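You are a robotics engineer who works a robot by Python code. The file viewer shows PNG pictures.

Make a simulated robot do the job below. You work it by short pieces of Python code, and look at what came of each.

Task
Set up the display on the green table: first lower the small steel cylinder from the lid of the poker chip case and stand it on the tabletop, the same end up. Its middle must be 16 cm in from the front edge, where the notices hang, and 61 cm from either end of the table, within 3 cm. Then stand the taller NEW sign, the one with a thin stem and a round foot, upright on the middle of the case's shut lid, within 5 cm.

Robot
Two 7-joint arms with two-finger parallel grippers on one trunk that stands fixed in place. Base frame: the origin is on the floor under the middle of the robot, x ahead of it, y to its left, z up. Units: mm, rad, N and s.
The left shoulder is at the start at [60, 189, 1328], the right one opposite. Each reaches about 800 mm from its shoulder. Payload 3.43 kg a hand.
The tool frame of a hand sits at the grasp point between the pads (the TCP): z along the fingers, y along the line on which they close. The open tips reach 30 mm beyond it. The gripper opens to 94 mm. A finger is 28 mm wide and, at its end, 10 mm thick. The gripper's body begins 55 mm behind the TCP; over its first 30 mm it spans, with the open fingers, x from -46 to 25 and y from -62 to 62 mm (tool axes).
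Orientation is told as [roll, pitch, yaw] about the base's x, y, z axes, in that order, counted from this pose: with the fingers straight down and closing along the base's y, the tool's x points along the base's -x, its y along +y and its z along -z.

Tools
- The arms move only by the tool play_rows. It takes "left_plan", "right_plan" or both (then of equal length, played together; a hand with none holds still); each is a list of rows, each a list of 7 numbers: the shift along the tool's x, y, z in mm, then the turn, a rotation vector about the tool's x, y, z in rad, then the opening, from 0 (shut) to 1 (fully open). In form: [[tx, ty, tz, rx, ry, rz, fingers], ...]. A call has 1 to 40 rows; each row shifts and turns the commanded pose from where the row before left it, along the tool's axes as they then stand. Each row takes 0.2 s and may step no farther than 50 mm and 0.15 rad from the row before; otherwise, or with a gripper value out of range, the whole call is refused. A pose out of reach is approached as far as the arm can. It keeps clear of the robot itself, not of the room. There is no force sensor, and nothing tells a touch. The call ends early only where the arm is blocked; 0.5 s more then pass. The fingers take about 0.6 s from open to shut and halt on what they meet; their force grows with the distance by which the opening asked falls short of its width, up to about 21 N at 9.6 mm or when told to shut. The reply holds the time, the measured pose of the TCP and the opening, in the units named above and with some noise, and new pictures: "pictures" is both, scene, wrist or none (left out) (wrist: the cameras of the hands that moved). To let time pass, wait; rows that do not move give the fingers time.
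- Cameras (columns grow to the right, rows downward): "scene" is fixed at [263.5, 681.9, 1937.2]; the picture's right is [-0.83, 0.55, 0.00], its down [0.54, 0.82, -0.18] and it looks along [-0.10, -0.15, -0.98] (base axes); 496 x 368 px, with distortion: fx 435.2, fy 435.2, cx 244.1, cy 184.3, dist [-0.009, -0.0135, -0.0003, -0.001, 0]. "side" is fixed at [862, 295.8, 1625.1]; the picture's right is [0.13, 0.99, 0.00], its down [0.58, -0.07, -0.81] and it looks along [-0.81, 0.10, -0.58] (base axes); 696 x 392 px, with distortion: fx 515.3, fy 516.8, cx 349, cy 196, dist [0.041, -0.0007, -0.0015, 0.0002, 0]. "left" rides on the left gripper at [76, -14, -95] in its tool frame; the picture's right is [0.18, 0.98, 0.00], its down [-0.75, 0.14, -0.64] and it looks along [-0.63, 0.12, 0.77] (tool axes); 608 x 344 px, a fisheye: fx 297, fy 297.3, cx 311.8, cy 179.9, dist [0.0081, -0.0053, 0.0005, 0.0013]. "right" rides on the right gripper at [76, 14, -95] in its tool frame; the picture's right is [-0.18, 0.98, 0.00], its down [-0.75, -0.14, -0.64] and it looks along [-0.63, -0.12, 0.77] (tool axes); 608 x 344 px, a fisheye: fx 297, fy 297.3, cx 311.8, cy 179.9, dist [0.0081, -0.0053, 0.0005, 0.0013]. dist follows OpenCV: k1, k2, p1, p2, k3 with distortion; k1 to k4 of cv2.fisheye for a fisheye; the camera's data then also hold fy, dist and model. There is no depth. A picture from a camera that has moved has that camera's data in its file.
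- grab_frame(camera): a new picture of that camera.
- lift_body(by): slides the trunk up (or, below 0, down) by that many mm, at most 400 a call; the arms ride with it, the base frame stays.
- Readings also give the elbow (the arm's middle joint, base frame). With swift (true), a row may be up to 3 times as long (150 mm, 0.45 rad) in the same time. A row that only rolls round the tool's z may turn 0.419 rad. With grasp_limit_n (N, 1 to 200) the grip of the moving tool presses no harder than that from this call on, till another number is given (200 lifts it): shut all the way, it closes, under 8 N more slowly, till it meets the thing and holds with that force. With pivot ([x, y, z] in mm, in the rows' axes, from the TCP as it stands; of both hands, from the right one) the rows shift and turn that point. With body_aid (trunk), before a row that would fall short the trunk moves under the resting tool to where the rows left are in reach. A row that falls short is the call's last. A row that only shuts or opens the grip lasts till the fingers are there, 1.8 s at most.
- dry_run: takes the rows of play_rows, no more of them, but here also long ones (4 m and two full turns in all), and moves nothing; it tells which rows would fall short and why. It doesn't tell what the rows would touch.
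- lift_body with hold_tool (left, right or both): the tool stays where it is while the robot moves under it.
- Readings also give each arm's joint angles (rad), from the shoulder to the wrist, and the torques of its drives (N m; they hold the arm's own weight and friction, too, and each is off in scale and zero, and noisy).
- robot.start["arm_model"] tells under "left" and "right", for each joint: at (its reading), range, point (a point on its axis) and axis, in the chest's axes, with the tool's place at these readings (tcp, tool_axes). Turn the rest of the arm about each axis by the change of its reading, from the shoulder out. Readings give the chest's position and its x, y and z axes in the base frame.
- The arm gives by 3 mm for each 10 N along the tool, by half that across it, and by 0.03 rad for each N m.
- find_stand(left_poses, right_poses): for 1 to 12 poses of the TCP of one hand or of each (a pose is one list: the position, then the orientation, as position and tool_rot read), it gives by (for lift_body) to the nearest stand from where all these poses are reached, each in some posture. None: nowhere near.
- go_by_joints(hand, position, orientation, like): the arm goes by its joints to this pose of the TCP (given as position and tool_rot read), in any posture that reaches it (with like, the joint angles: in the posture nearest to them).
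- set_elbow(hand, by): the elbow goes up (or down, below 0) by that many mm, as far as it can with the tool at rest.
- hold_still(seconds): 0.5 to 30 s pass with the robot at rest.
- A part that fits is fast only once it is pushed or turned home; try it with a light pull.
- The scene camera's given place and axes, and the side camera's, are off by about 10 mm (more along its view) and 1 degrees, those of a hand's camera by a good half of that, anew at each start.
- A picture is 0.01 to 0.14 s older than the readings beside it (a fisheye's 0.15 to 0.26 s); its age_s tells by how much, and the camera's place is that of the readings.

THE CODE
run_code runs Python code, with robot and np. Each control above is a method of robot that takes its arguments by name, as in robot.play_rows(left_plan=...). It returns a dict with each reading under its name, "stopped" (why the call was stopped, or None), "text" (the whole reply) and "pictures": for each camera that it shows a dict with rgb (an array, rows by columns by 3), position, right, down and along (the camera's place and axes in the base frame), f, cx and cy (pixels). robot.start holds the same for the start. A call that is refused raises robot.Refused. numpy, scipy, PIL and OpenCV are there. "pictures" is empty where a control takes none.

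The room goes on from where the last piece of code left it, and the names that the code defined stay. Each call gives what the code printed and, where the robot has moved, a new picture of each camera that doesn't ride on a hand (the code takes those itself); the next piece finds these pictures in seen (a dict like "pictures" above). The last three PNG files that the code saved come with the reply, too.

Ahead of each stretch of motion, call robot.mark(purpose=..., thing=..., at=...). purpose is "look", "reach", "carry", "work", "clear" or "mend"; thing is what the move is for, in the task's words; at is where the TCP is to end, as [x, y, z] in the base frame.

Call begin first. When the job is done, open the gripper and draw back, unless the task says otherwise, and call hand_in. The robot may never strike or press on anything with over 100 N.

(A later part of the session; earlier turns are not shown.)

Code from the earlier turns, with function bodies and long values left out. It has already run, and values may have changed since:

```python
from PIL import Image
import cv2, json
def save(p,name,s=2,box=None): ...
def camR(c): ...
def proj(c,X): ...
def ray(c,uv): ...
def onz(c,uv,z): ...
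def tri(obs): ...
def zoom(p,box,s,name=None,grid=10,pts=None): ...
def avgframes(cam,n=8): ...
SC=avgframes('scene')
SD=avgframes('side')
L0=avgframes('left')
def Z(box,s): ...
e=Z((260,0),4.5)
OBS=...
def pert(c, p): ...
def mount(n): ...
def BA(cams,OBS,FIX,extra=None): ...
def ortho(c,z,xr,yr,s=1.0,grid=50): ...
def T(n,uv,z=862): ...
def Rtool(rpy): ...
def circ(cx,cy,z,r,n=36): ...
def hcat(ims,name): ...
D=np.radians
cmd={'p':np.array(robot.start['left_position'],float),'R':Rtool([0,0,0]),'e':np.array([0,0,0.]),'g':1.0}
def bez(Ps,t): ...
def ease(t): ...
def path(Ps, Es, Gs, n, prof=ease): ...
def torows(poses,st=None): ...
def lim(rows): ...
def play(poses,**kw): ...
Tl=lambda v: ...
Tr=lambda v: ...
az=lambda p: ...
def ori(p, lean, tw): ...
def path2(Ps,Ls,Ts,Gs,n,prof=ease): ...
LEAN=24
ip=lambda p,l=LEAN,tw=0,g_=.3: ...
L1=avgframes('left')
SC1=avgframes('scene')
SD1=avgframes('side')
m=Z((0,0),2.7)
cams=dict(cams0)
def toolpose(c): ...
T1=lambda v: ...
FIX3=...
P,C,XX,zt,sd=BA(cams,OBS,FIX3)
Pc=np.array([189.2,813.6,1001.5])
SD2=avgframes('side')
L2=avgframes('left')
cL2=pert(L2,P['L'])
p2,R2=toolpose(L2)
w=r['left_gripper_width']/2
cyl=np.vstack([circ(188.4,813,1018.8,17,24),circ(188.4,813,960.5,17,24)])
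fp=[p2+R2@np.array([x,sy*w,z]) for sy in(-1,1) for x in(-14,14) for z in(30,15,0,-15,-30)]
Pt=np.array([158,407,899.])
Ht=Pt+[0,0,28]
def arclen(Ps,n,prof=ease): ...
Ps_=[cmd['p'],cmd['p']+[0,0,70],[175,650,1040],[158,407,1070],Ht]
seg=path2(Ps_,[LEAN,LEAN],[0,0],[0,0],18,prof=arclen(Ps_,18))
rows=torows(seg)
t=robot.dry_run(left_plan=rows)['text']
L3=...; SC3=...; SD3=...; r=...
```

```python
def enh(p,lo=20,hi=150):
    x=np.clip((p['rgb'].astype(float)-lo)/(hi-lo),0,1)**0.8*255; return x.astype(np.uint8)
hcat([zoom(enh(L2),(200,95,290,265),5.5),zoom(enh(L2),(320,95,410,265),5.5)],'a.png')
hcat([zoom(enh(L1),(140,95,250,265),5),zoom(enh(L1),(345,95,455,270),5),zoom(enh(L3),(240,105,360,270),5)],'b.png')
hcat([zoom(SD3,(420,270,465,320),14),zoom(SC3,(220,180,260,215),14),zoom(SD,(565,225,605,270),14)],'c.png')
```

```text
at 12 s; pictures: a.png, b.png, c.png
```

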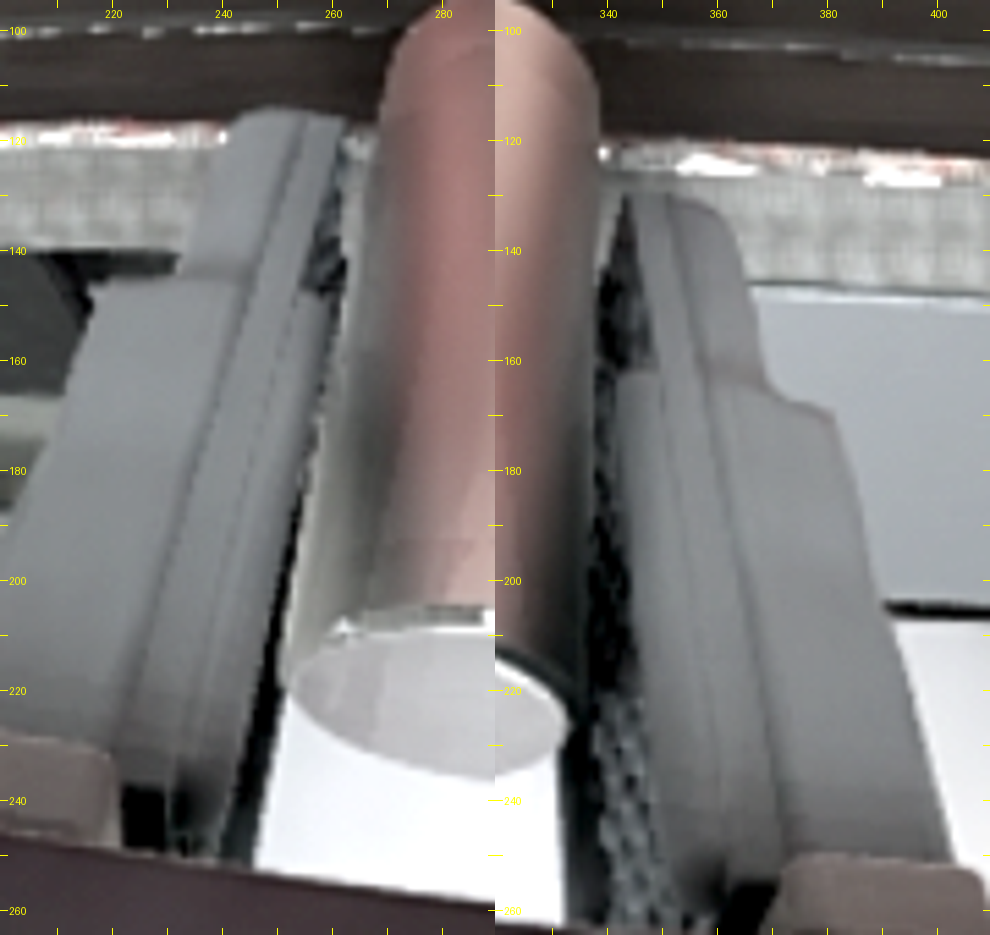

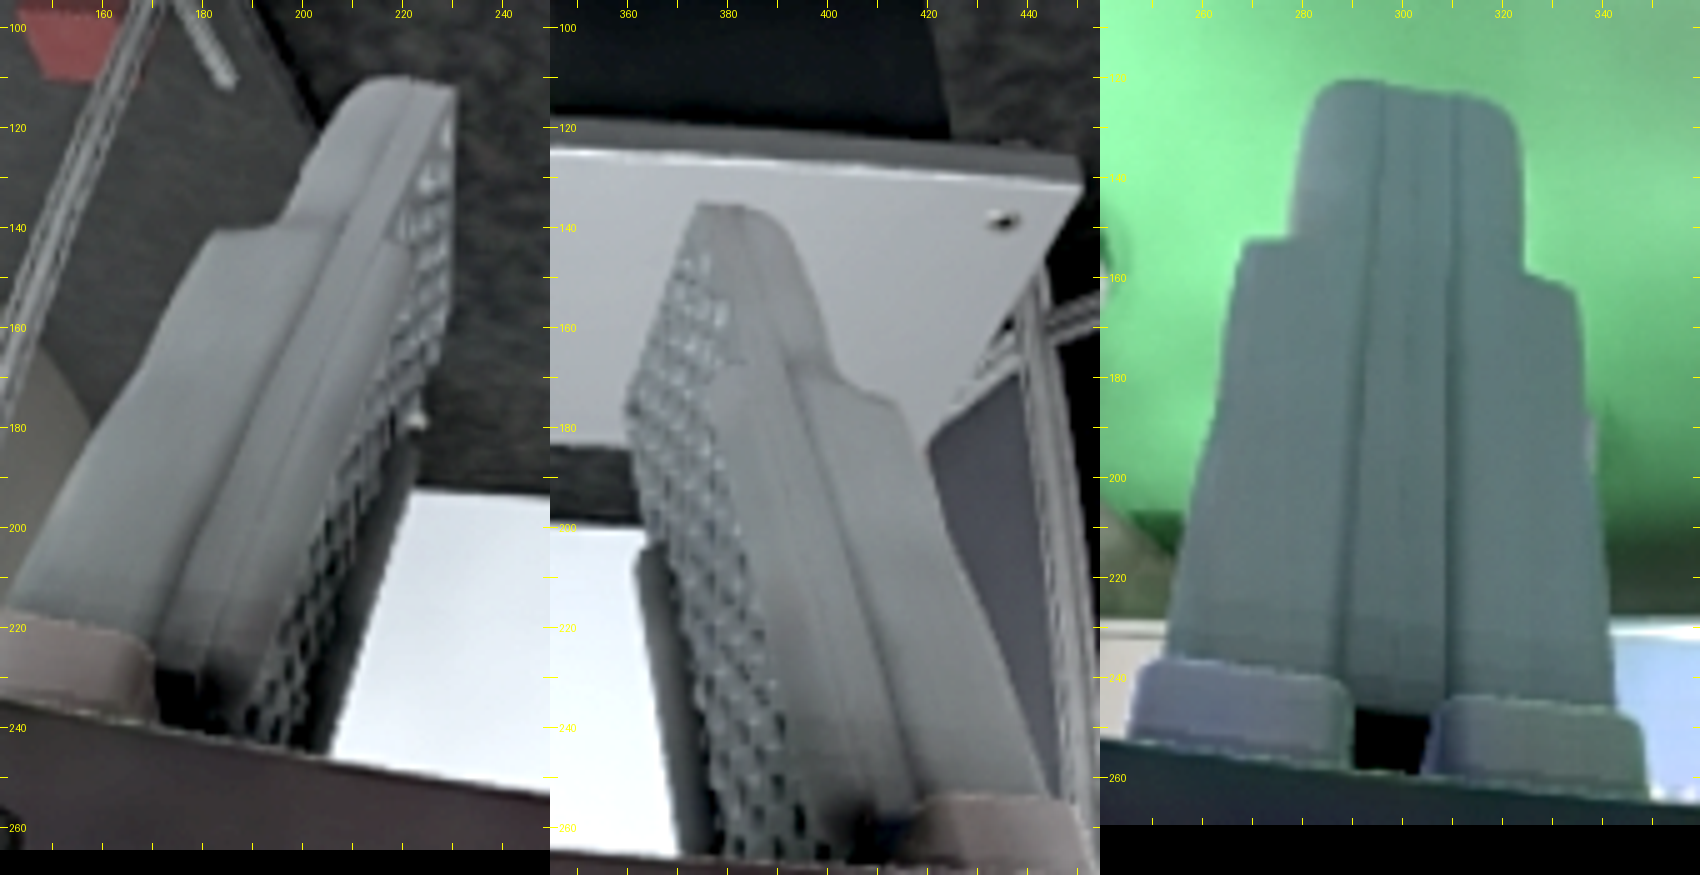

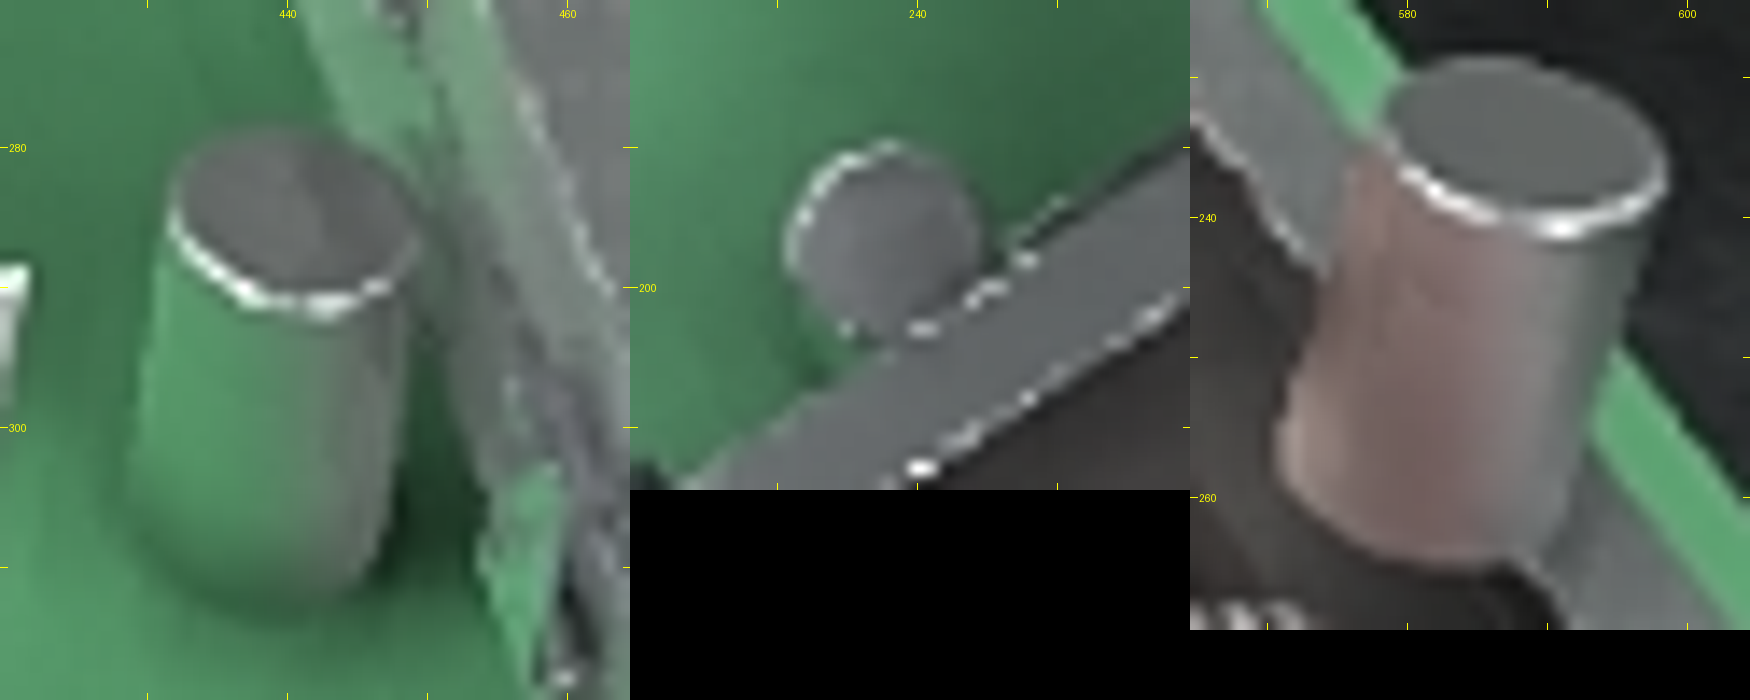

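```python
cSD3=pert(SD3,P['sd']); cSC3=pert(SC3,P['sc'])
u1=Z((420,270),14)(293,213); u2=Z((220,180),14)(885-630,243)
print(tri([(cSD3,u1),(cSC3,u2)]))
def diff(A,B): return np.clip(np.abs(A['rgb'].astype(float)*(B['rgb'].mean()/A['rgb'].mean())-B['rgb']).sum(2)*2,0,255).astype(np.uint8)
hcat([Image.fromarray(diff(SC,SC3)).convert('RGB').resize((744,552)),Image.fromarray(diff(SD,SD3)).convert('RGB').resize((980,552))],'a.png')
def hp(p,s=4,k=8):
    g_=p['rgb'].astype(np.float32).mean(2); return np.clip(128+k*(cv2.GaussianBlur(g_,(0,0),.6)-cv2.GaussianBlur(g_,(0,0),s)),0,255).astype(np.uint8)[...,None].repeat(3,2)
hcat([zoom(hp(L1,3,14),(265,25,345,145),8),zoom(hp(L2,3,14),(240,80,350,245),6)],'b.png')
```

```text
(array([184.4491609 , 551.63810341, 917.4287098 ]), [array([-0.1, -0. ]), array([0., 0.])])
at 12 s; pictures: a.png, b.png
```

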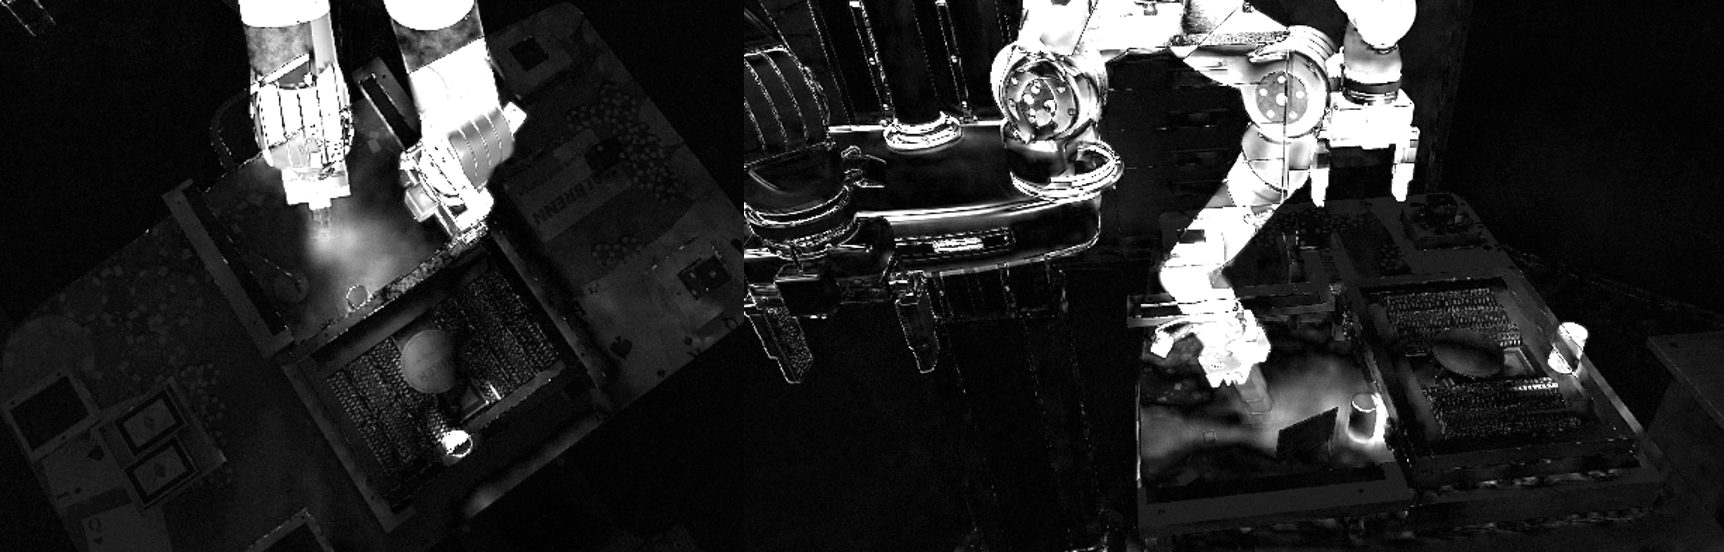

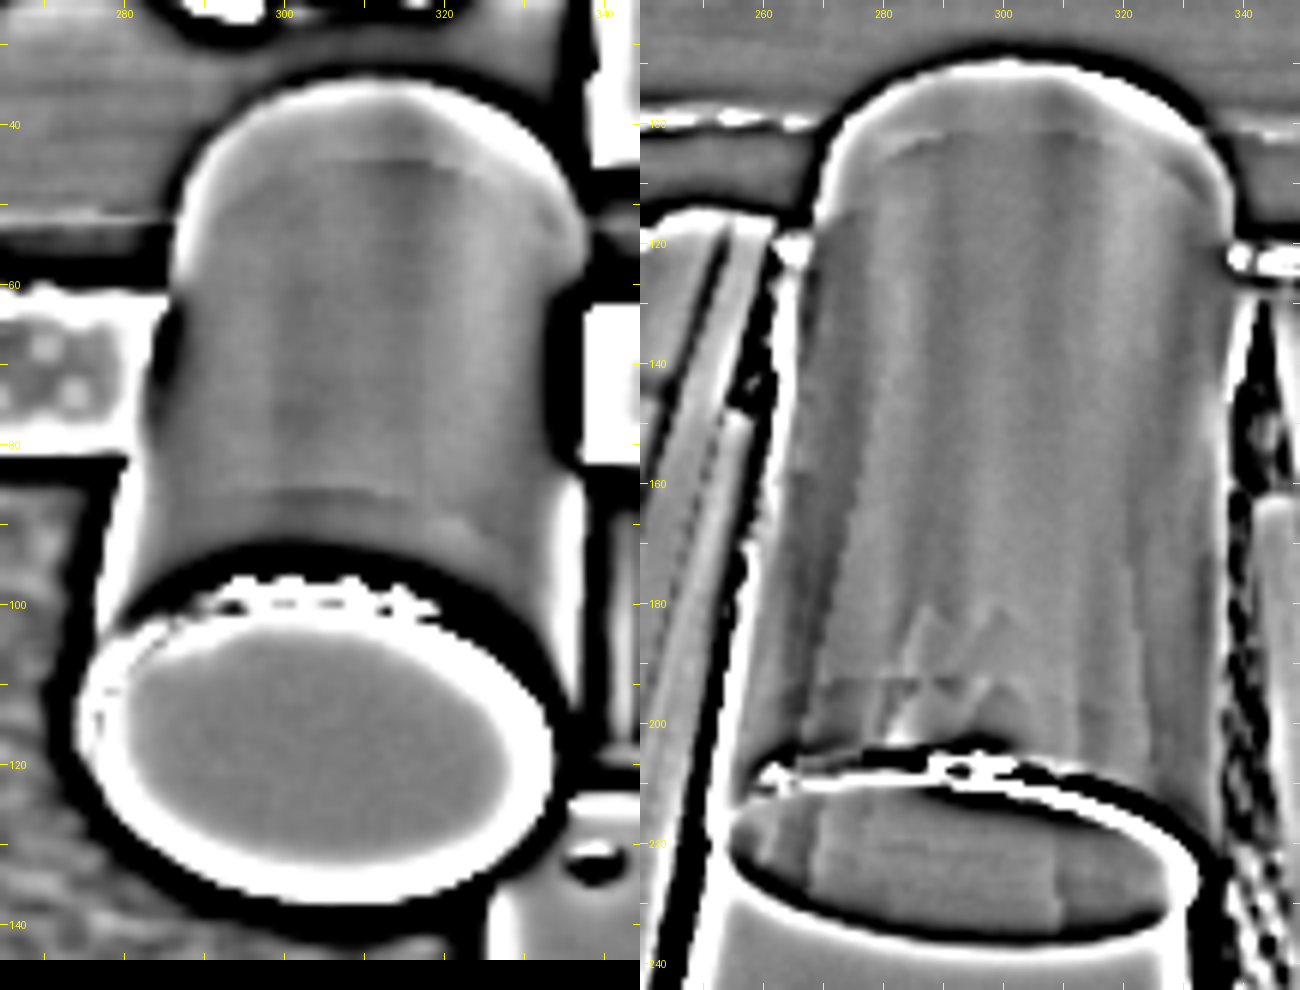

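```python
import time
def sim2d(N,seed=0):
    rg=np.random.default_rng(seed); U=lambda a,b:rg.uniform(a,b,N)
    ys=np.array([q[0][1] for q in seg])[::-1]*1e-3; zs=np.array([q[0][2] for q in seg])[::-1]*1e-3
    vy_=np.gradient(ys)/-0.2; vz_=np.gradient(zs)/-0.2
    y0=U(.50,.72); th=D(U(-10,50)); th0=th.copy()      # th>0: top toward -y
    sl=U(0.0,0.035); ej=U(0,.45)
    y=y0+(0.012+sl)*np.sin(th)+U(-.012,.005); z=np.interp(y0,ys,zs)-(0.012+sl)*np.cos(th)-U(0,.015)
    vy=np.interp(y0,ys,vy_)+ej*np.sin(th)+U(-.05,.05); vz=np.interp(y0,ys,vz_)-ej*np.cos(th); w=U(-4,4)
    mu=U(.3,1.); zeta=U(.3,1.); a,hh=.0175,.0297; I=(3*a*a+4*hh*hh)/12
    z=np.maximum(z,np.where(y>.545,.961+hh*np.cos(th)+a*np.abs(np.sin(th)),0))
    dt=2e-4; k=4e4; cd=2*zeta*np.sqrt(k)*.5
    for it in range(7000):
        c_,s_=np.cos(th),np.sin(th); Fy=np.zeros(N); Fz=np.full(N,-9.81); T_=np.zeros(N)
        def con(ry,rz,ny,nz,pen):
            nonlocal Fy,Fz,T_
            uy=vy-w*rz; uz=vz+w*ry; vn=uy*ny+uz*nz; vt=-uy*nz+uz*ny
            fn=np.where(pen>0,np.maximum(0,k*pen-cd*vn),0); ft=-np.clip(vt*500,-mu*fn,mu*fn)
            fy=fn*ny-ft*nz; fz=fn*nz+ft*ny; Fy=Fy+fy; Fz=Fz+fz; T_=T_+ry*fz-rz*fy
        for sa in(-a,a):
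            for sh in(-hh,hh):
                ry=sa*c_-sh*s_; rz=sa*s_+sh*c_; py=y+ry; pz=z+rz
                d1=py-.572; d2=.961-pz; ins=(d1>0)&(d2>0)&(pz>.885); side=d1<d2
                tb=~ins
                con(ry,rz,np.where(ins&side,-1.,0.),np.where(ins&side,0.,1.),np.where(tb,.858-pz,np.where(side,d1,d2)))
        ry=.572-y; rz=.961-z; la=ry*c_+rz*s_; lh=-ry*s_+rz*c_; d1=a-np.abs(la); d2=hh-np.abs(lh); sd_=d1<d2
        con(ry,rz,np.where(sd_,-np.sign(la)*c_,np.sign(lh)*s_),np.where(sd_,-np.sign(la)*s_,-np.sign(lh)*c_),np.minimum(d1,d2))
        vy=vy+Fy*dt; vz=vz+Fz*dt; w=w+T_/I*dt; y=y+vy*dt; z=z+vz*dt; th=th+w*dt
    return y*1e3,z*1e3,th,y0*1e3,th0
t0=time.time(); y,z,th,y0,th0=sim2d(5000); print(time.time()-t0)
tab=z<900; same=tab&(np.cos(th)>.95); flip=tab&(np.cos(th)<-.95)
print('on table',tab.sum(),'same',same.sum(),'flipped',flip.sum())
bins=[400,480,500,520,530,540,547,560]
print(bins); print('same',np.histogram(y[same],bins)[0]); print('flip',np.histogram(y[flip],bins)[0])
def ony(c,uv,y): v=ray(c,uv); return c['position']+v*(y-c['position'][1])/v[1]
zoom(SD3,(415,205,480,335),10,'a.png'); zoom(SC3,(205,150,300,225),12,'b.png'); zoom(L0,(280,0,350,210),5,'c.png')
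```

```text
11.296475887298584
on table 2158 same 376 flipped 151
[400, 480, 500, 520, 530, 540, 547, 560]
same [51 32 67 61 63 33 53]
flip [58 22  8 27 10  2 20]
at 12 s; pictures: a.png, b.png, c.png
```

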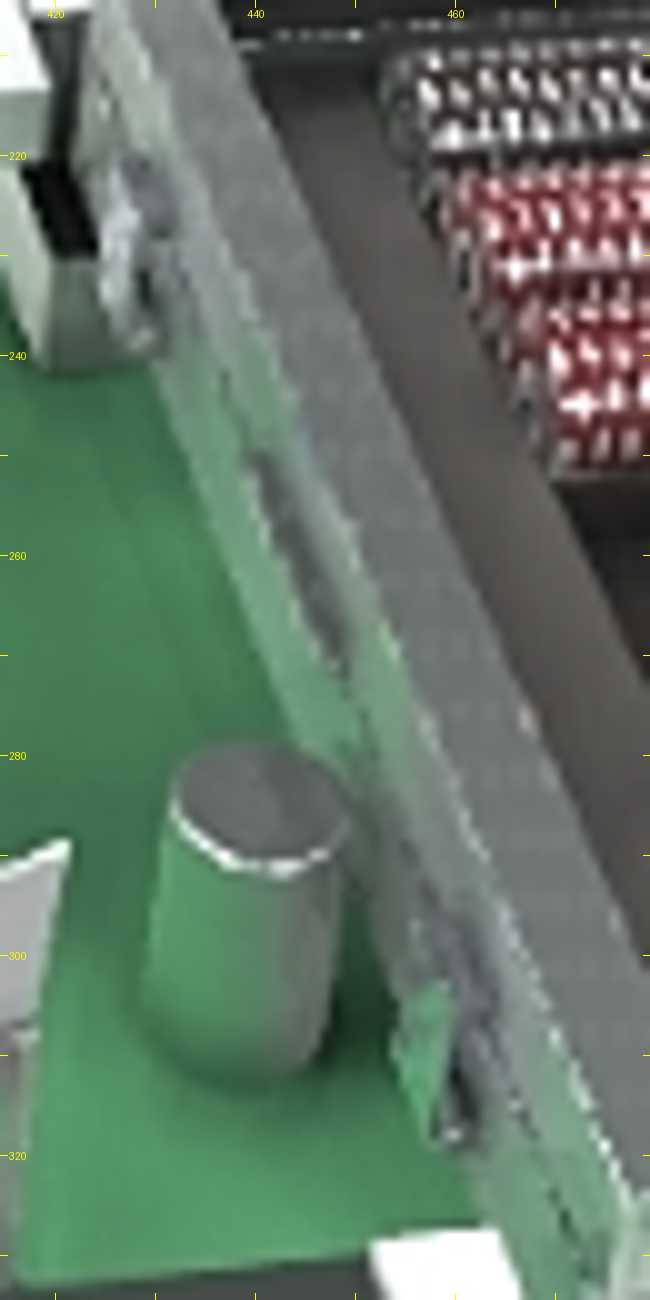

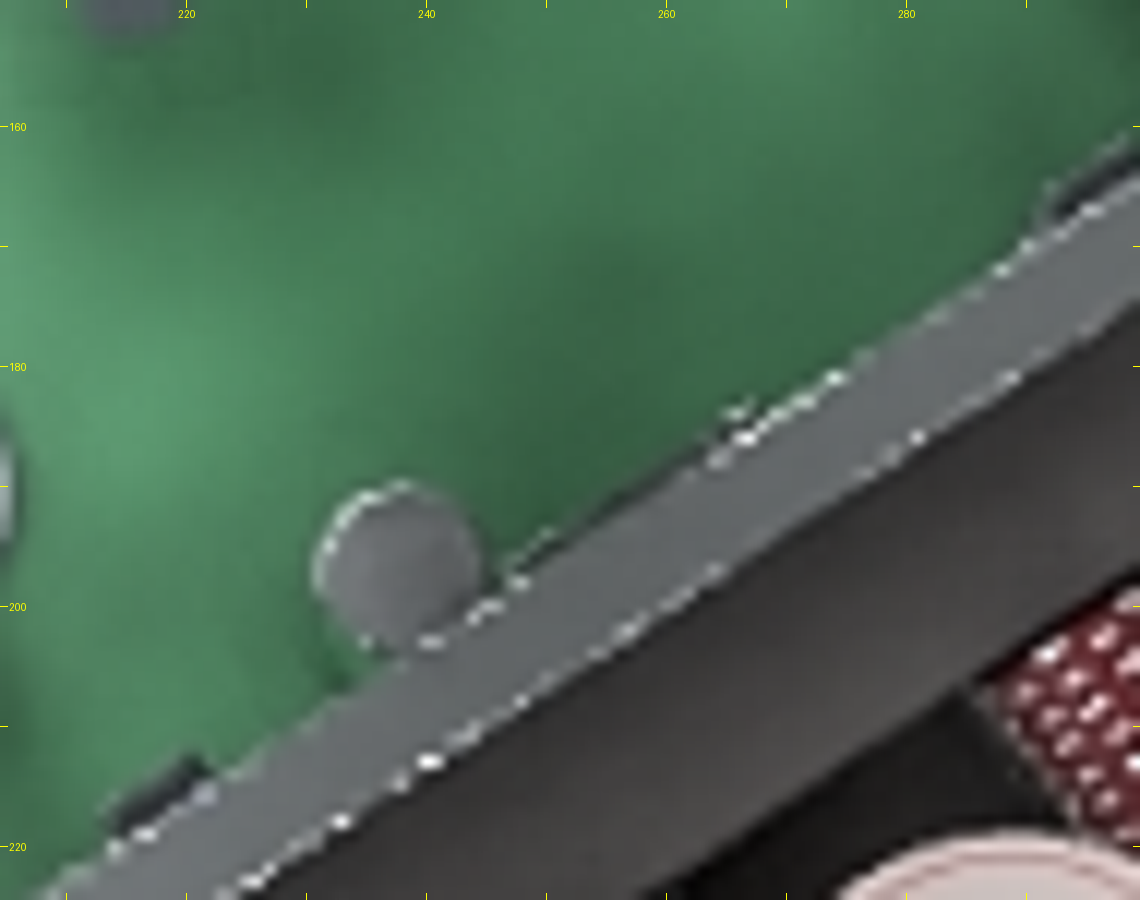

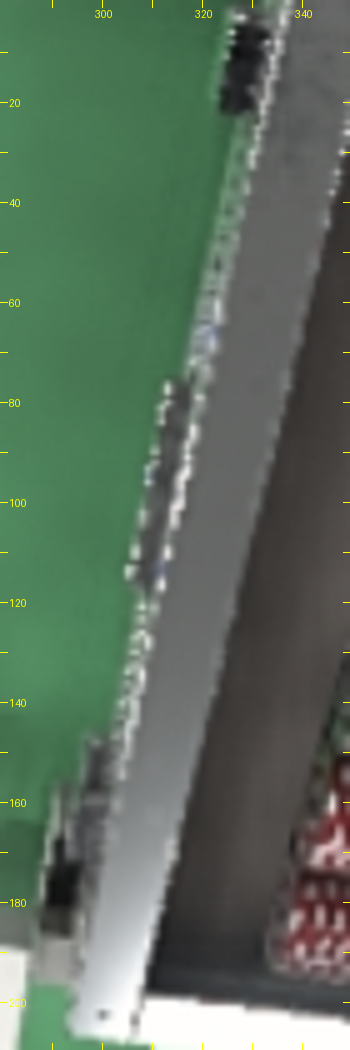

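```python
sa_=Z((415,205),10); sb_=Z((205,150),12); sc_=Z((280,0),5)
print('tab +x',tri([(cSD3,sa_(335,665)),(cSC3,sb_(508,562)),(C['L0'],sc_(128,580))]))
print('tab -x',tri([(cSD3,sa_(245,458)),(cSC3,sb_(740,405)),(C['L0'],sc_(168,383))]))
print('latch',tri([(cSD3,sa_(420,990)),(cSC3,sb_(190,755)),(C['L0'],sc_(60,780))]))
print('front top edge',[onz(cSC3,sb_(*q),961).round(1) for q in[(150,825),(425,632),(830,370),(1000,262)]])
near=(y>545)&(y<560)
for nm,msk in(('same',same&near),('flip',flip&near)):
    print(nm,'release y',np.sort(y0[msk]).round(0)); print(' tilt',np.degrees(th0[msk][np.argsort(y0[msk])]).round(0)); print(' end',np.degrees(th[msk][np.argsort(y0[msk])]).round(0))
```

```text
tab +x (array([168.91092522, 565.99204475, 937.65174548]), [array([-1.3, -0.5]), array([-0.2,  0.8]), array([ 0.7, -0. ])])
tab -x (array([112.31128481, 564.84050403, 938.47314483]), [array([-0.6, -0. ]), array([0.4, 0.3]), array([-0.1,  0.5])])
latch (array([242.0482322 , 560.95512113, 929.57118945]), [array([-1.9, -0.8]), array([-1.1,  0.4]), array([ 2.5, -0.3])])
front top edge [array([253.7, 572.3, 961. ]), array([190.3, 570. , 961. ]), array([ 97.8, 570.2, 961. ]), array([ 58.6, 570.6, 961. ])]
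same release y [502. 513. 513. 513. 516. 518. 519. 522. 522. 527. 527. 528. 529. 529.
 531. 531. 533. 534. 535. 537. 537. 538. 538. 538. 540. 541. 541. 543.
 543. 544. 544. 546. 546. 548. 549. 550. 550. 551. 552. 553. 553. 553.
 555. 556. 556. 557. 558. 562. 562. 563. 563. 570. 572. 573. 575. 577.
 578. 583. 584. 589.]
 tilt [42. 40. 48. 33. 27. 34. 40. 44. 19. 33. 21. 34. 25. 26. 28. 32. 47. 18.
 32. 19. 11. 32. 14. 24. 41. 26. 13. 38. 13. 19. 11. 36. 22. 21. 12. 13.
 20. 17. 10. 26. 11.  9. 14.  0.  7.  8.  6.  6.  5. 42. -7. 10. -7. -5.
  7. 17. -2. -9. 14. -6.]
 end [-0.  1.  0.  0.  0.  1.  6.  0.  0.  0. -0.  0.  0.  0.  0. -0. -0. -0.
  7. -0.  0. -0.  0. -0.  6.  5.  0.  0.  0.  0.  0.  0. -0.  8.  1. -0.
  2.  6.  0.  0.  0.  0.  6.  0.  7.  6.  1.  1.  0.  0.  0.  0.  5.  7.
  0.  6.  0. -0. 10.  4.]
flip release y [577. 577. 581. 584. 588. 592. 596. 598. 600. 600. 602. 604. 605. 614.
 632. 634. 638. 643. 647. 656.]
 tilt [39. 35. 34. 47. 28. 32. 33. 39. 31. 27. 22. 45. 25. 37. -0. -6. -5. -7.
 -8. -9.]
 end [181. 180. 180. 185. 180. 186. 180. 180. 188. 180. 181. 180. 181. 180.
 187. 184. 187. 184. 182. 180.]
at 12 s; pictures: none, as the robot has not moved
```

```python
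def shift(A,B,box):
    x0,y0_,x1,y1=box
    a_=cv2.GaussianBlur(A['rgb'].astype(np.float32).mean(2),(0,0),.8)[y0_:y1,x0:x1]; b_=cv2.GaussianBlur(B['rgb'].astype(np.float32).mean(2),(0,0),.8)[y0_:y1,x0:x1]
    W=np.eye(2,3,dtype=np.float32)
    cc,W=cv2.findTransformECC(a_,b_,W,cv2.MOTION_TRANSLATION,(3,200,1e-6),None,1); return np.round(W[:,2],3),round(cc,4)
SCa=avgframes('scene',16); SDa=avgframes('side',16)
for nm,box in {'chipsL':(220,245,270,310),'chipsR':(330,190,365,245),'poker':(265,218,312,262),'cards':(60,260,140,335),'ace':(378,195,440,250),'sign':(165,165,208,205)}.items():
    print('scene',nm,shift(SC,SC1,box),shift(SC,SCa,box))
for nm,box in {'chipsnear':(490,275,585,312),'poker':(488,235,540,268),'chipsfar':(455,205,525,230),'latch':(452,295,470,322),'nearwall':(470,315,630,345),'rail':(285,345,445,380),'sign':(372,285,425,332)}.items():
    print('side',nm,shift(SD,SD1,box),shift(SD,SDa,box))
print(np.abs(SC['rgb'].astype(float)-SC1['rgb']).mean())
hcat([zoom(SD,(440,190,640,350),4),zoom(SDa,(440,190,640,350),4)],'a.png')
```

```text
scene chipsL (array([-0.001, -0.021], dtype=float32), 0.9984) (array([ 0.029, -0.023], dtype=float32), 0.9984)
scene chipsR (array([ 0.052, -0.032], dtype=float32), 0.9854) (array([ 0.  , -0.02], dtype=float32), 0.9974)
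scene poker (array([-1.92 ,  1.717], dtype=float32), 0.309) (array([0.167, 0.022], dtype=float32), 0.9945)
scene cards (array([0.003, 0.   ], dtype=float32), 1.0) (array([0., 0.], dtype=float32), 1.0)
scene ace (array([-0.029,  0.022], dtype=float32), 0.9982) (array([-0.022,  0.009], dtype=float32), 0.9975)
scene sign (array([-0.019, -0.02 ], dtype=float32), 0.999) (array([-0.025, -0.02 ], dtype=float32), 0.9991)
side chipsnear (array([0.004, 0.003], dtype=float32), 0.9891) (array([-0.001,  0.011], dtype=float32), 0.9913)
side poker (array([ 0.021, -0.038], dtype=float32), 0.9931) (array([ 0.045, -0.08 ], dtype=float32), 0.9955)
side chipsfar (array([-0.015, -0.057], dtype=float32), 0.9911) (array([ 0.009, -0.022], dtype=float32), 0.9965)
side latch (array([-0.025,  0.028], dtype=float32), 0.9978) (array([0.371, 0.794], dtype=float32), 0.6048)
side nearwall (array([0.027, 0.052], dtype=float32), 0.9938) (array([ 0.022, -0.015], dtype=float32), 0.9979)
side rail (array([-0.008, -0.005], dtype=float32), 1.0) (array([ 0.014, -0.012], dtype=float32), 0.9998)
side sign (array([ 0.1  , -0.028], dtype=float32), 0.9934) (array([0.067, 0.362], dtype=float32), 0.9569)
9.69723731884058
at 12 s; pictures: a.png
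```

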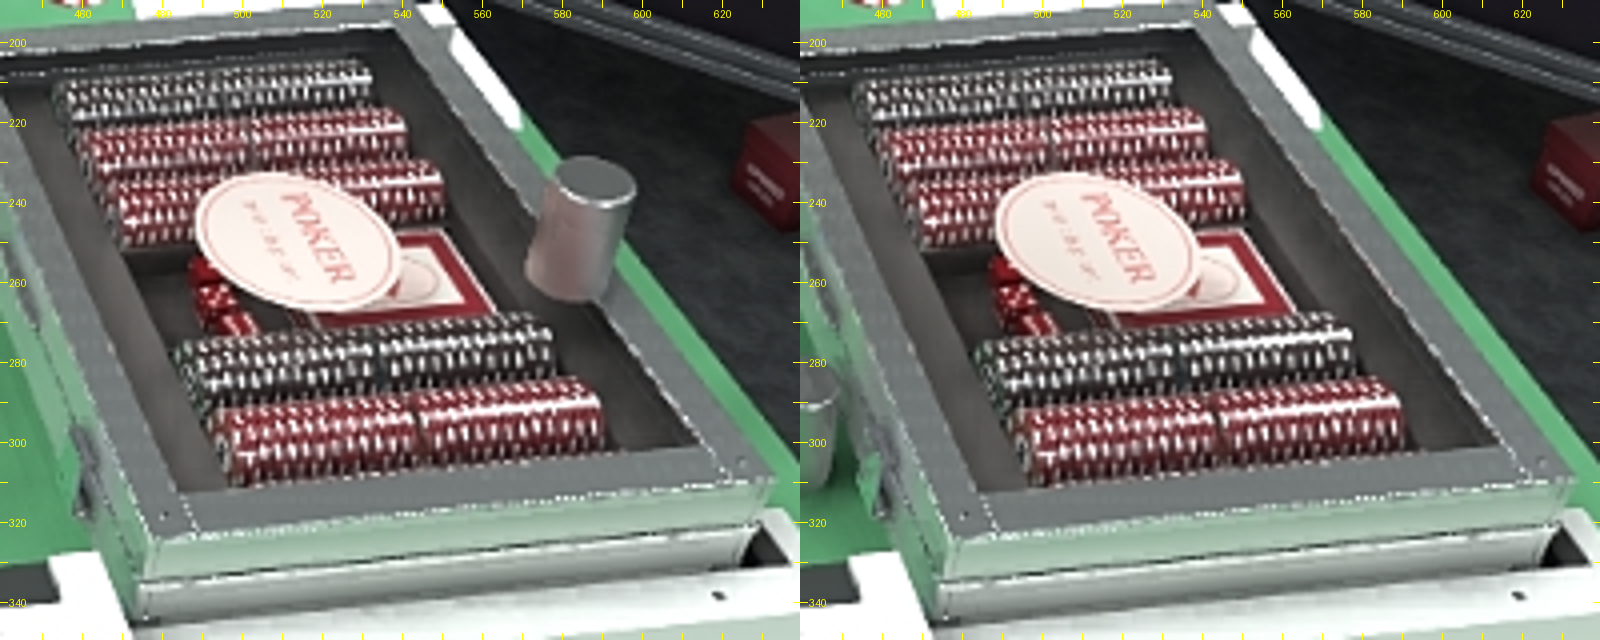

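```python
Pg=np.array([185.2,549.0,921.]); Hg=np.array([184.5,536,966.])
twG=95-np.degrees(az(Pg)); print(twG)
seg_m=path2([cmd['p'],[160,425,975],[178,490,985],Hg],[LEAN,14,0,0],[0,0,twG,twG],[0,.56,.56,.56],9)
rows=torows(seg_m); print(lim(rows)); t=robot.dry_run(left_plan=torows(seg_m+[ip(Pg,0,twG,.56)]))['text']; print(t)
if 'every row' in t:
    robot.mark(purpose='mend',thing='small steel cylinder',at=[float(x) for x in Pg])
    r=play(seg_m); r4=r
    L4=avgframes('left',16); SD4=avgframes('side'); cL4=pert(L4,P['L'])
    cyl=np.vstack([circ(184.4,551.6,917.4,17.5,24),circ(184.4,551.6,858,17.5,24)])
    zoom(L4,(0,0,608,344),2.7,'a.png',pts=proj(cL4,cyl)); zoom(SD4,(330,150,510,350),6,'b.png')
```

```text
24.19199185390157
(9, np.float64(26.6), np.float64(0.15))
every row is in reach
(9, np.float64(26.6), np.float64(0.15))
stopped None
clock: 14.0
left_position: [182.6, 534.8, 966.7]
left_tool_rot: [0.002, 0.001, 1.647]
left_gripper_width: 51.7
left_joint angles: [1.229, 0.902, 0.442, 1.639, -0.009, 0.159, 0.428]
left_joint torques: [-0.36, -14.66, -6.66, -1.82, 0.08, -0.2, -0.14]
left_elbow: [153.2, 459.6, 1435.2]
right_position: [348.4, 32.3, 1223.4]
right_tool_rot: [-0.002, 0.001, 0.0]
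right_gripper_width: 93.8
right_joint angles: [-0.651, 0.159, 0.483, 1.723, 0.0, 0.777, 0.651]
right_joint torques: [-1.03, -10.85, -6.47, -4.23, 0.14, -0.03, 0.1]
right_elbow: [180.4, -98.0, 1598.2]
left joints allow a turn about the tool's z of: [3.316, -2.443]
trunk travel left (down, up): [-906.0, 84.0]
chest position: [1.1, 1.7, 1334.1]
chest axes: [[1.0, 0.0, -0.0005], [0.0, 1.0, -0.0015], [0.0005, 0.0015, 1.0]]
cmd [184.5 536.  966. ] [0.    0.    1.648]
at 14 s; pictures: scene, side, a.png, b.png
```

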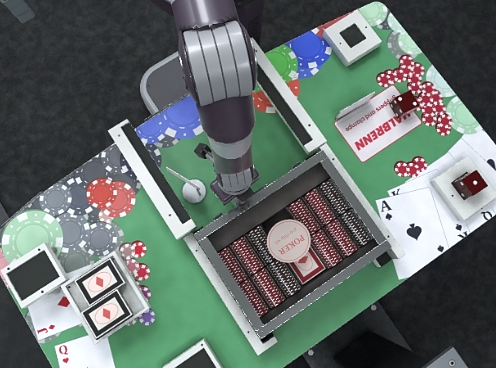

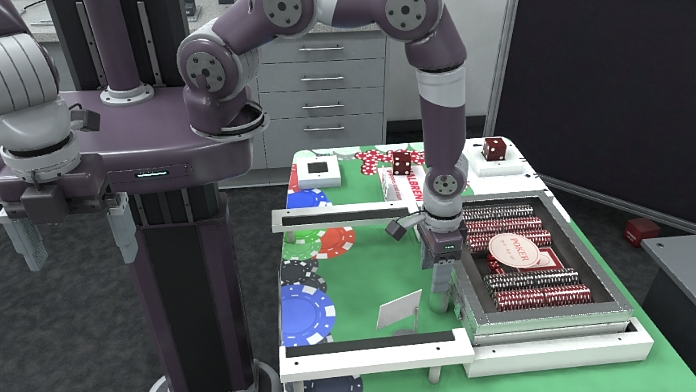

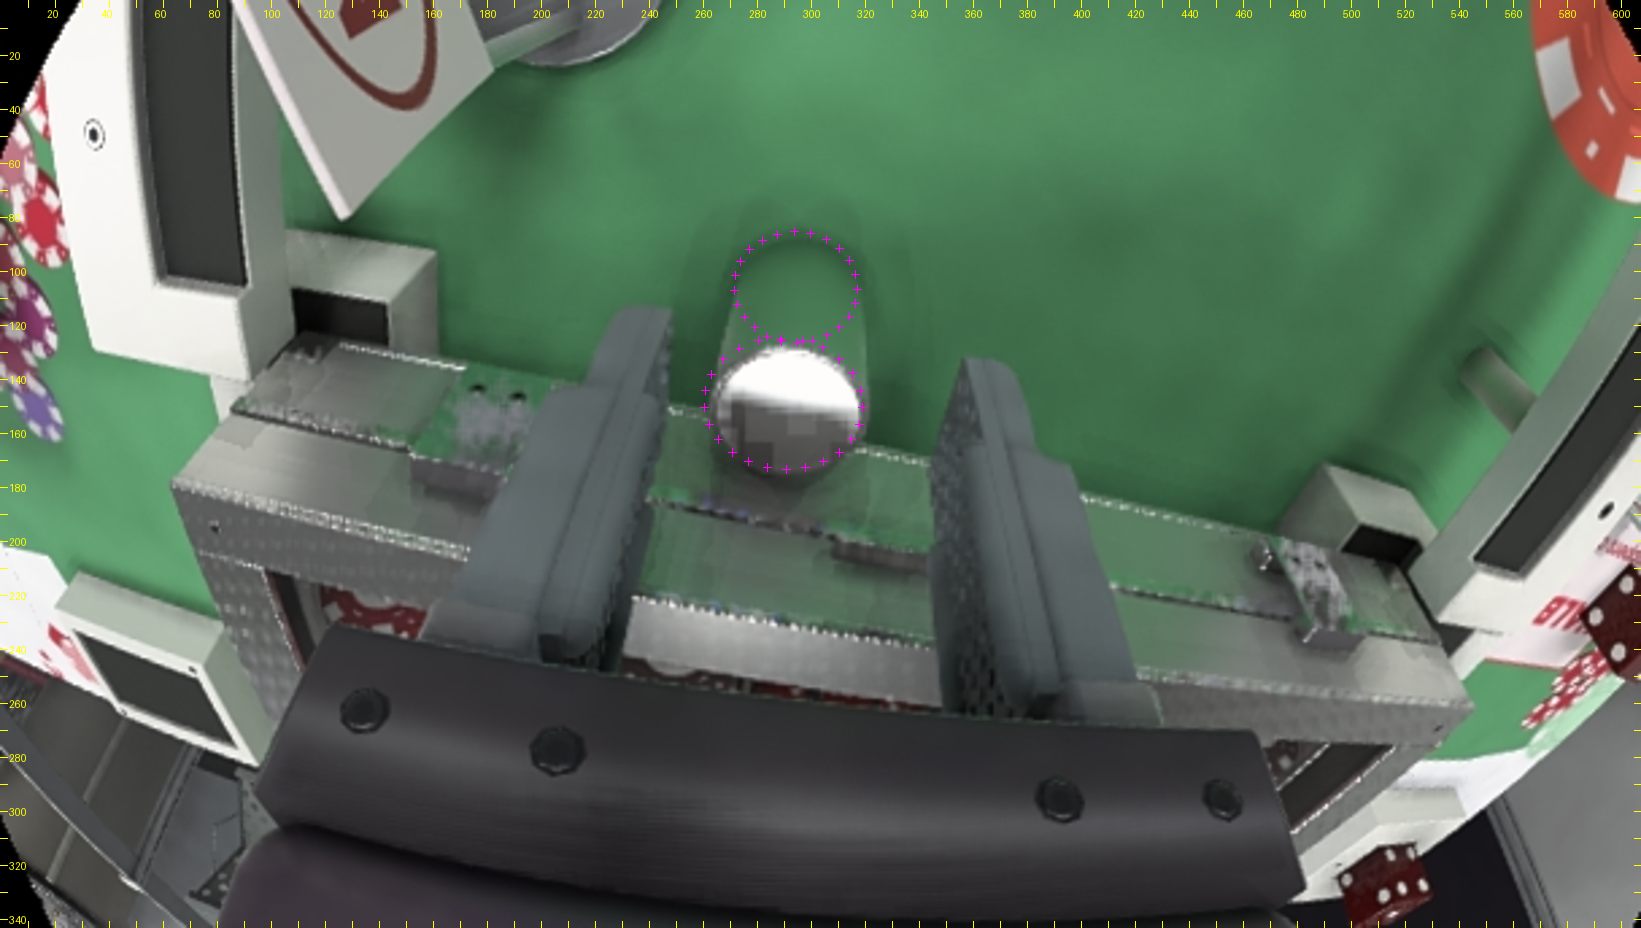

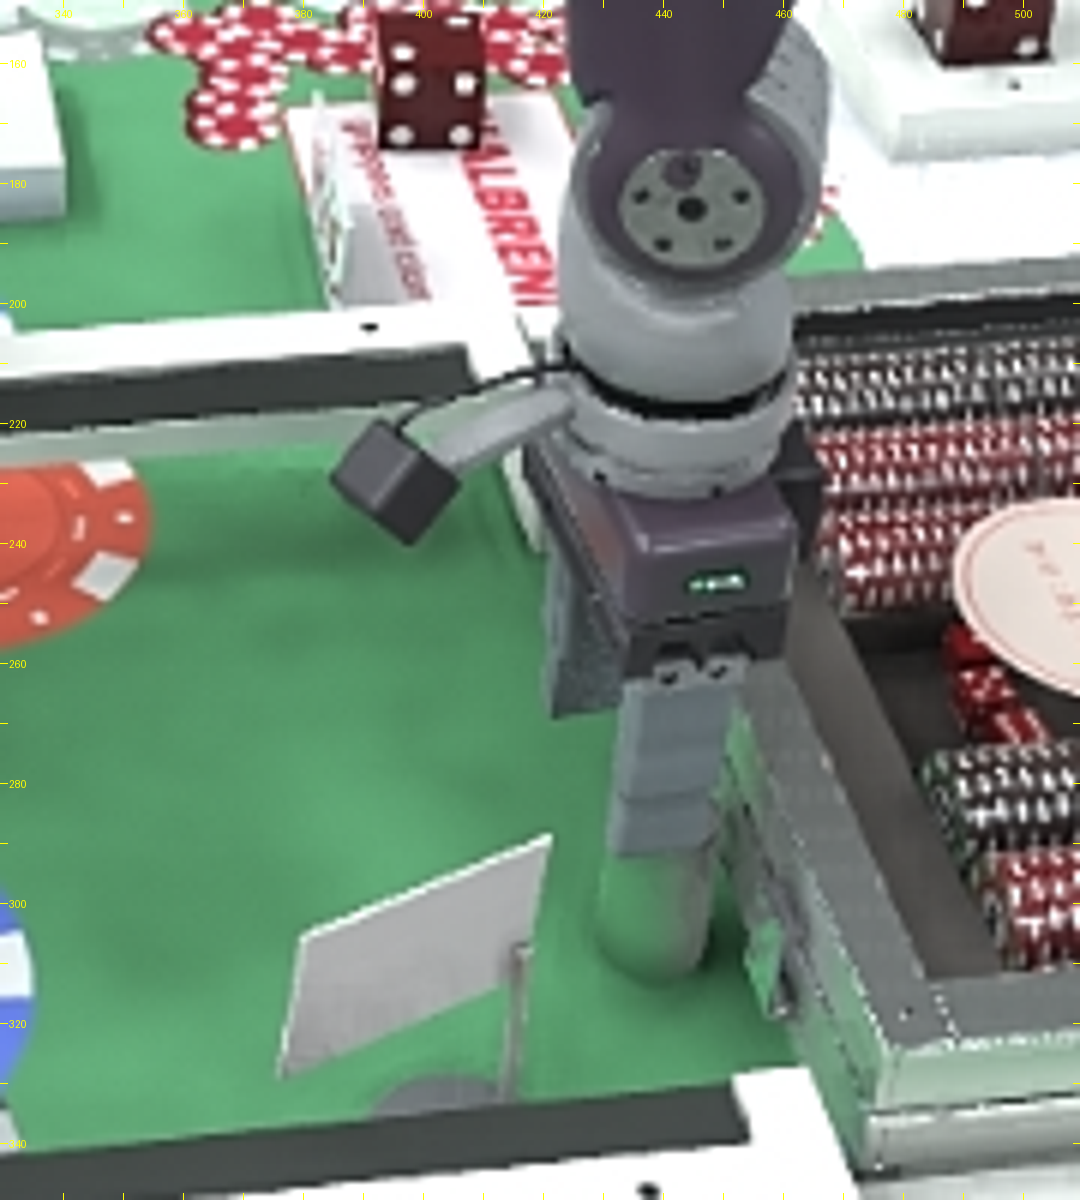

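```python
cams['L4']=L4; cams['L3']=L3
OBS['rs2']['L4']=m(93,135); OBS['riv3']['L4']=m(214,528)
OBS['fr2']={'sd':e(591,920),'L4':m(1606,511)}
OBS['cyl2']={'sd':u1,'sc':u2,'L4':m(790,413)}
OBS['sgT2']={'sd':Z((370,283),10)(1018-500,62),'L0':Z((190,115),8)(1511-1080,478),'L4':m(343,216)}
OBS['sgB2']={'L0':Z((190,115),8)(1525-1080,305),'L4':m(493,68),'L3':m(574,631)}
OBS['sgB1']={'sd':Z((370,283),10)(568-500,470),'L3':m(283,568)}
OBS['foot']['L3']=m(561,418)
P,C,XX,zt,sd=BA(cams,OBS,FIX3)
for mm in P: print(mm,P[mm][:3].round(1),np.degrees(P[mm][3:]).round(2))
print('zt',zt,sd[24])
for kk in ['cyltop','cyl2','poker','riv1','riv2','riv3','fr2','foot','sgT1','sgT2','sgB1','sgB2','rs2']: print(kk,XX[kk].round(1),[np.round(proj(C[n],XX[kk])[0]-uv,1) for n,uv in OBS[kk].items()])
print('top edge',[onz(C['L4'],m(*q),961).round(1) for q in[(175,484),(460,560),(635,598),(930,637),(1130,672),(1470,705)]])
print('tab',[onz(C['L4'],m(*q),938).round(1) for q in[(835,541),(925,552)]])
hcat([zoom(L4,(250,75,335,190),8),zoom(hp(L4,3,10),(250,75,335,190),8)],'a.png')
hcat([zoom(L1,(265,85,345,145),10),zoom(L4,(252,120,332,180),10)],'b.png')
```

```text
sc [-4.2  1.1 -4. ] [ 0.19 -0.76  0.23]
sd [-0.7 -5.1  8. ] [0.09 0.34 0.2 ]
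L [ 6.6 -2.7 -3.7] [-0.   -0.12 -0.05]
R [ 2.7 -2.6 -8.3] [-0.23  0.11  0.4 ]
zt 859.3422010916584 1.0640171676418941
cyltop [ 188.4  811.6 1019.6] [array([0.1, 0.1]), array([-0.5,  0. ]), array([ 0.2, -0.4]), array([-0.2,  0.1])]
cyl2 [183.1 551.8 918.8] [array([ 0.1, -0.3]), array([0.3, 0. ]), array([-0.1, -0.1])]
poker [145.3 701.5 955.5] [array([ 0.2, -0.1]), array([-0.9,  0.4]), array([0.4, 0.3])]
riv1 [305.6 831.8 960.2] [array([-0.2,  0.1]), array([ 0.2, -0.3]), array([ 0. , -0.2])]
riv2 [-28.3 830.6 961.7] [array([-0.1,  0.1]), array([-0. , -0.1]), array([0., 0.])]
riv3 [306.5 581.4 962. ] [array([-0.4,  0.3]), array([0.1, 0.3]), array([0.1, 0.1])]
fr2 [-38.5 497.3 949.5] [array([ 0.2, -0. ]), array([ 0., -0.])]
foot [261.6 471.4 865.3] [array([ 0.4, -0.1]), array([ 0.2, -0.1]), array([-0.2,  0. ])]
sgT1 [286.  415.5 990.4] [array([-0. , -0.3]), array([0.2, 0.1])]
sgT2 [249.  493.3 981.4] [array([-0.2,  0.2]), array([-0.2,  0. ]), array([0. , 0.1])]
sgB1 [289.7 411.7 938.9] [array([ 0.7, -0.6]), array([-0.2, -0.2])]
sgB2 [250.7 486.7 928.3] [array([ 0. , -0.2]), array([0.1, 0.1]), array([-0.2,  0. ])]
rs2 [340.5 501.5 940.7] [array([-0.5,  0. ]), array([-0.1, -0.1]), array([-0.2,  0.1]), array([0.1, 0.1]), array([0.2, 0.1])]
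top edge [array([315.8, 571.6, 961. ]), array([243.6, 572.6, 961. ]), array([207.4, 572.7, 961. ]), array([148.5, 568.7, 961. ]), array([ 99.6, 570.7, 961. ]), array([-36.8, 570.5, 961. ])]
tab [array([168.3, 568.9, 938. ]), array([148.2, 567.1, 938. ])]
at 14 s; pictures: a.png, b.png
```

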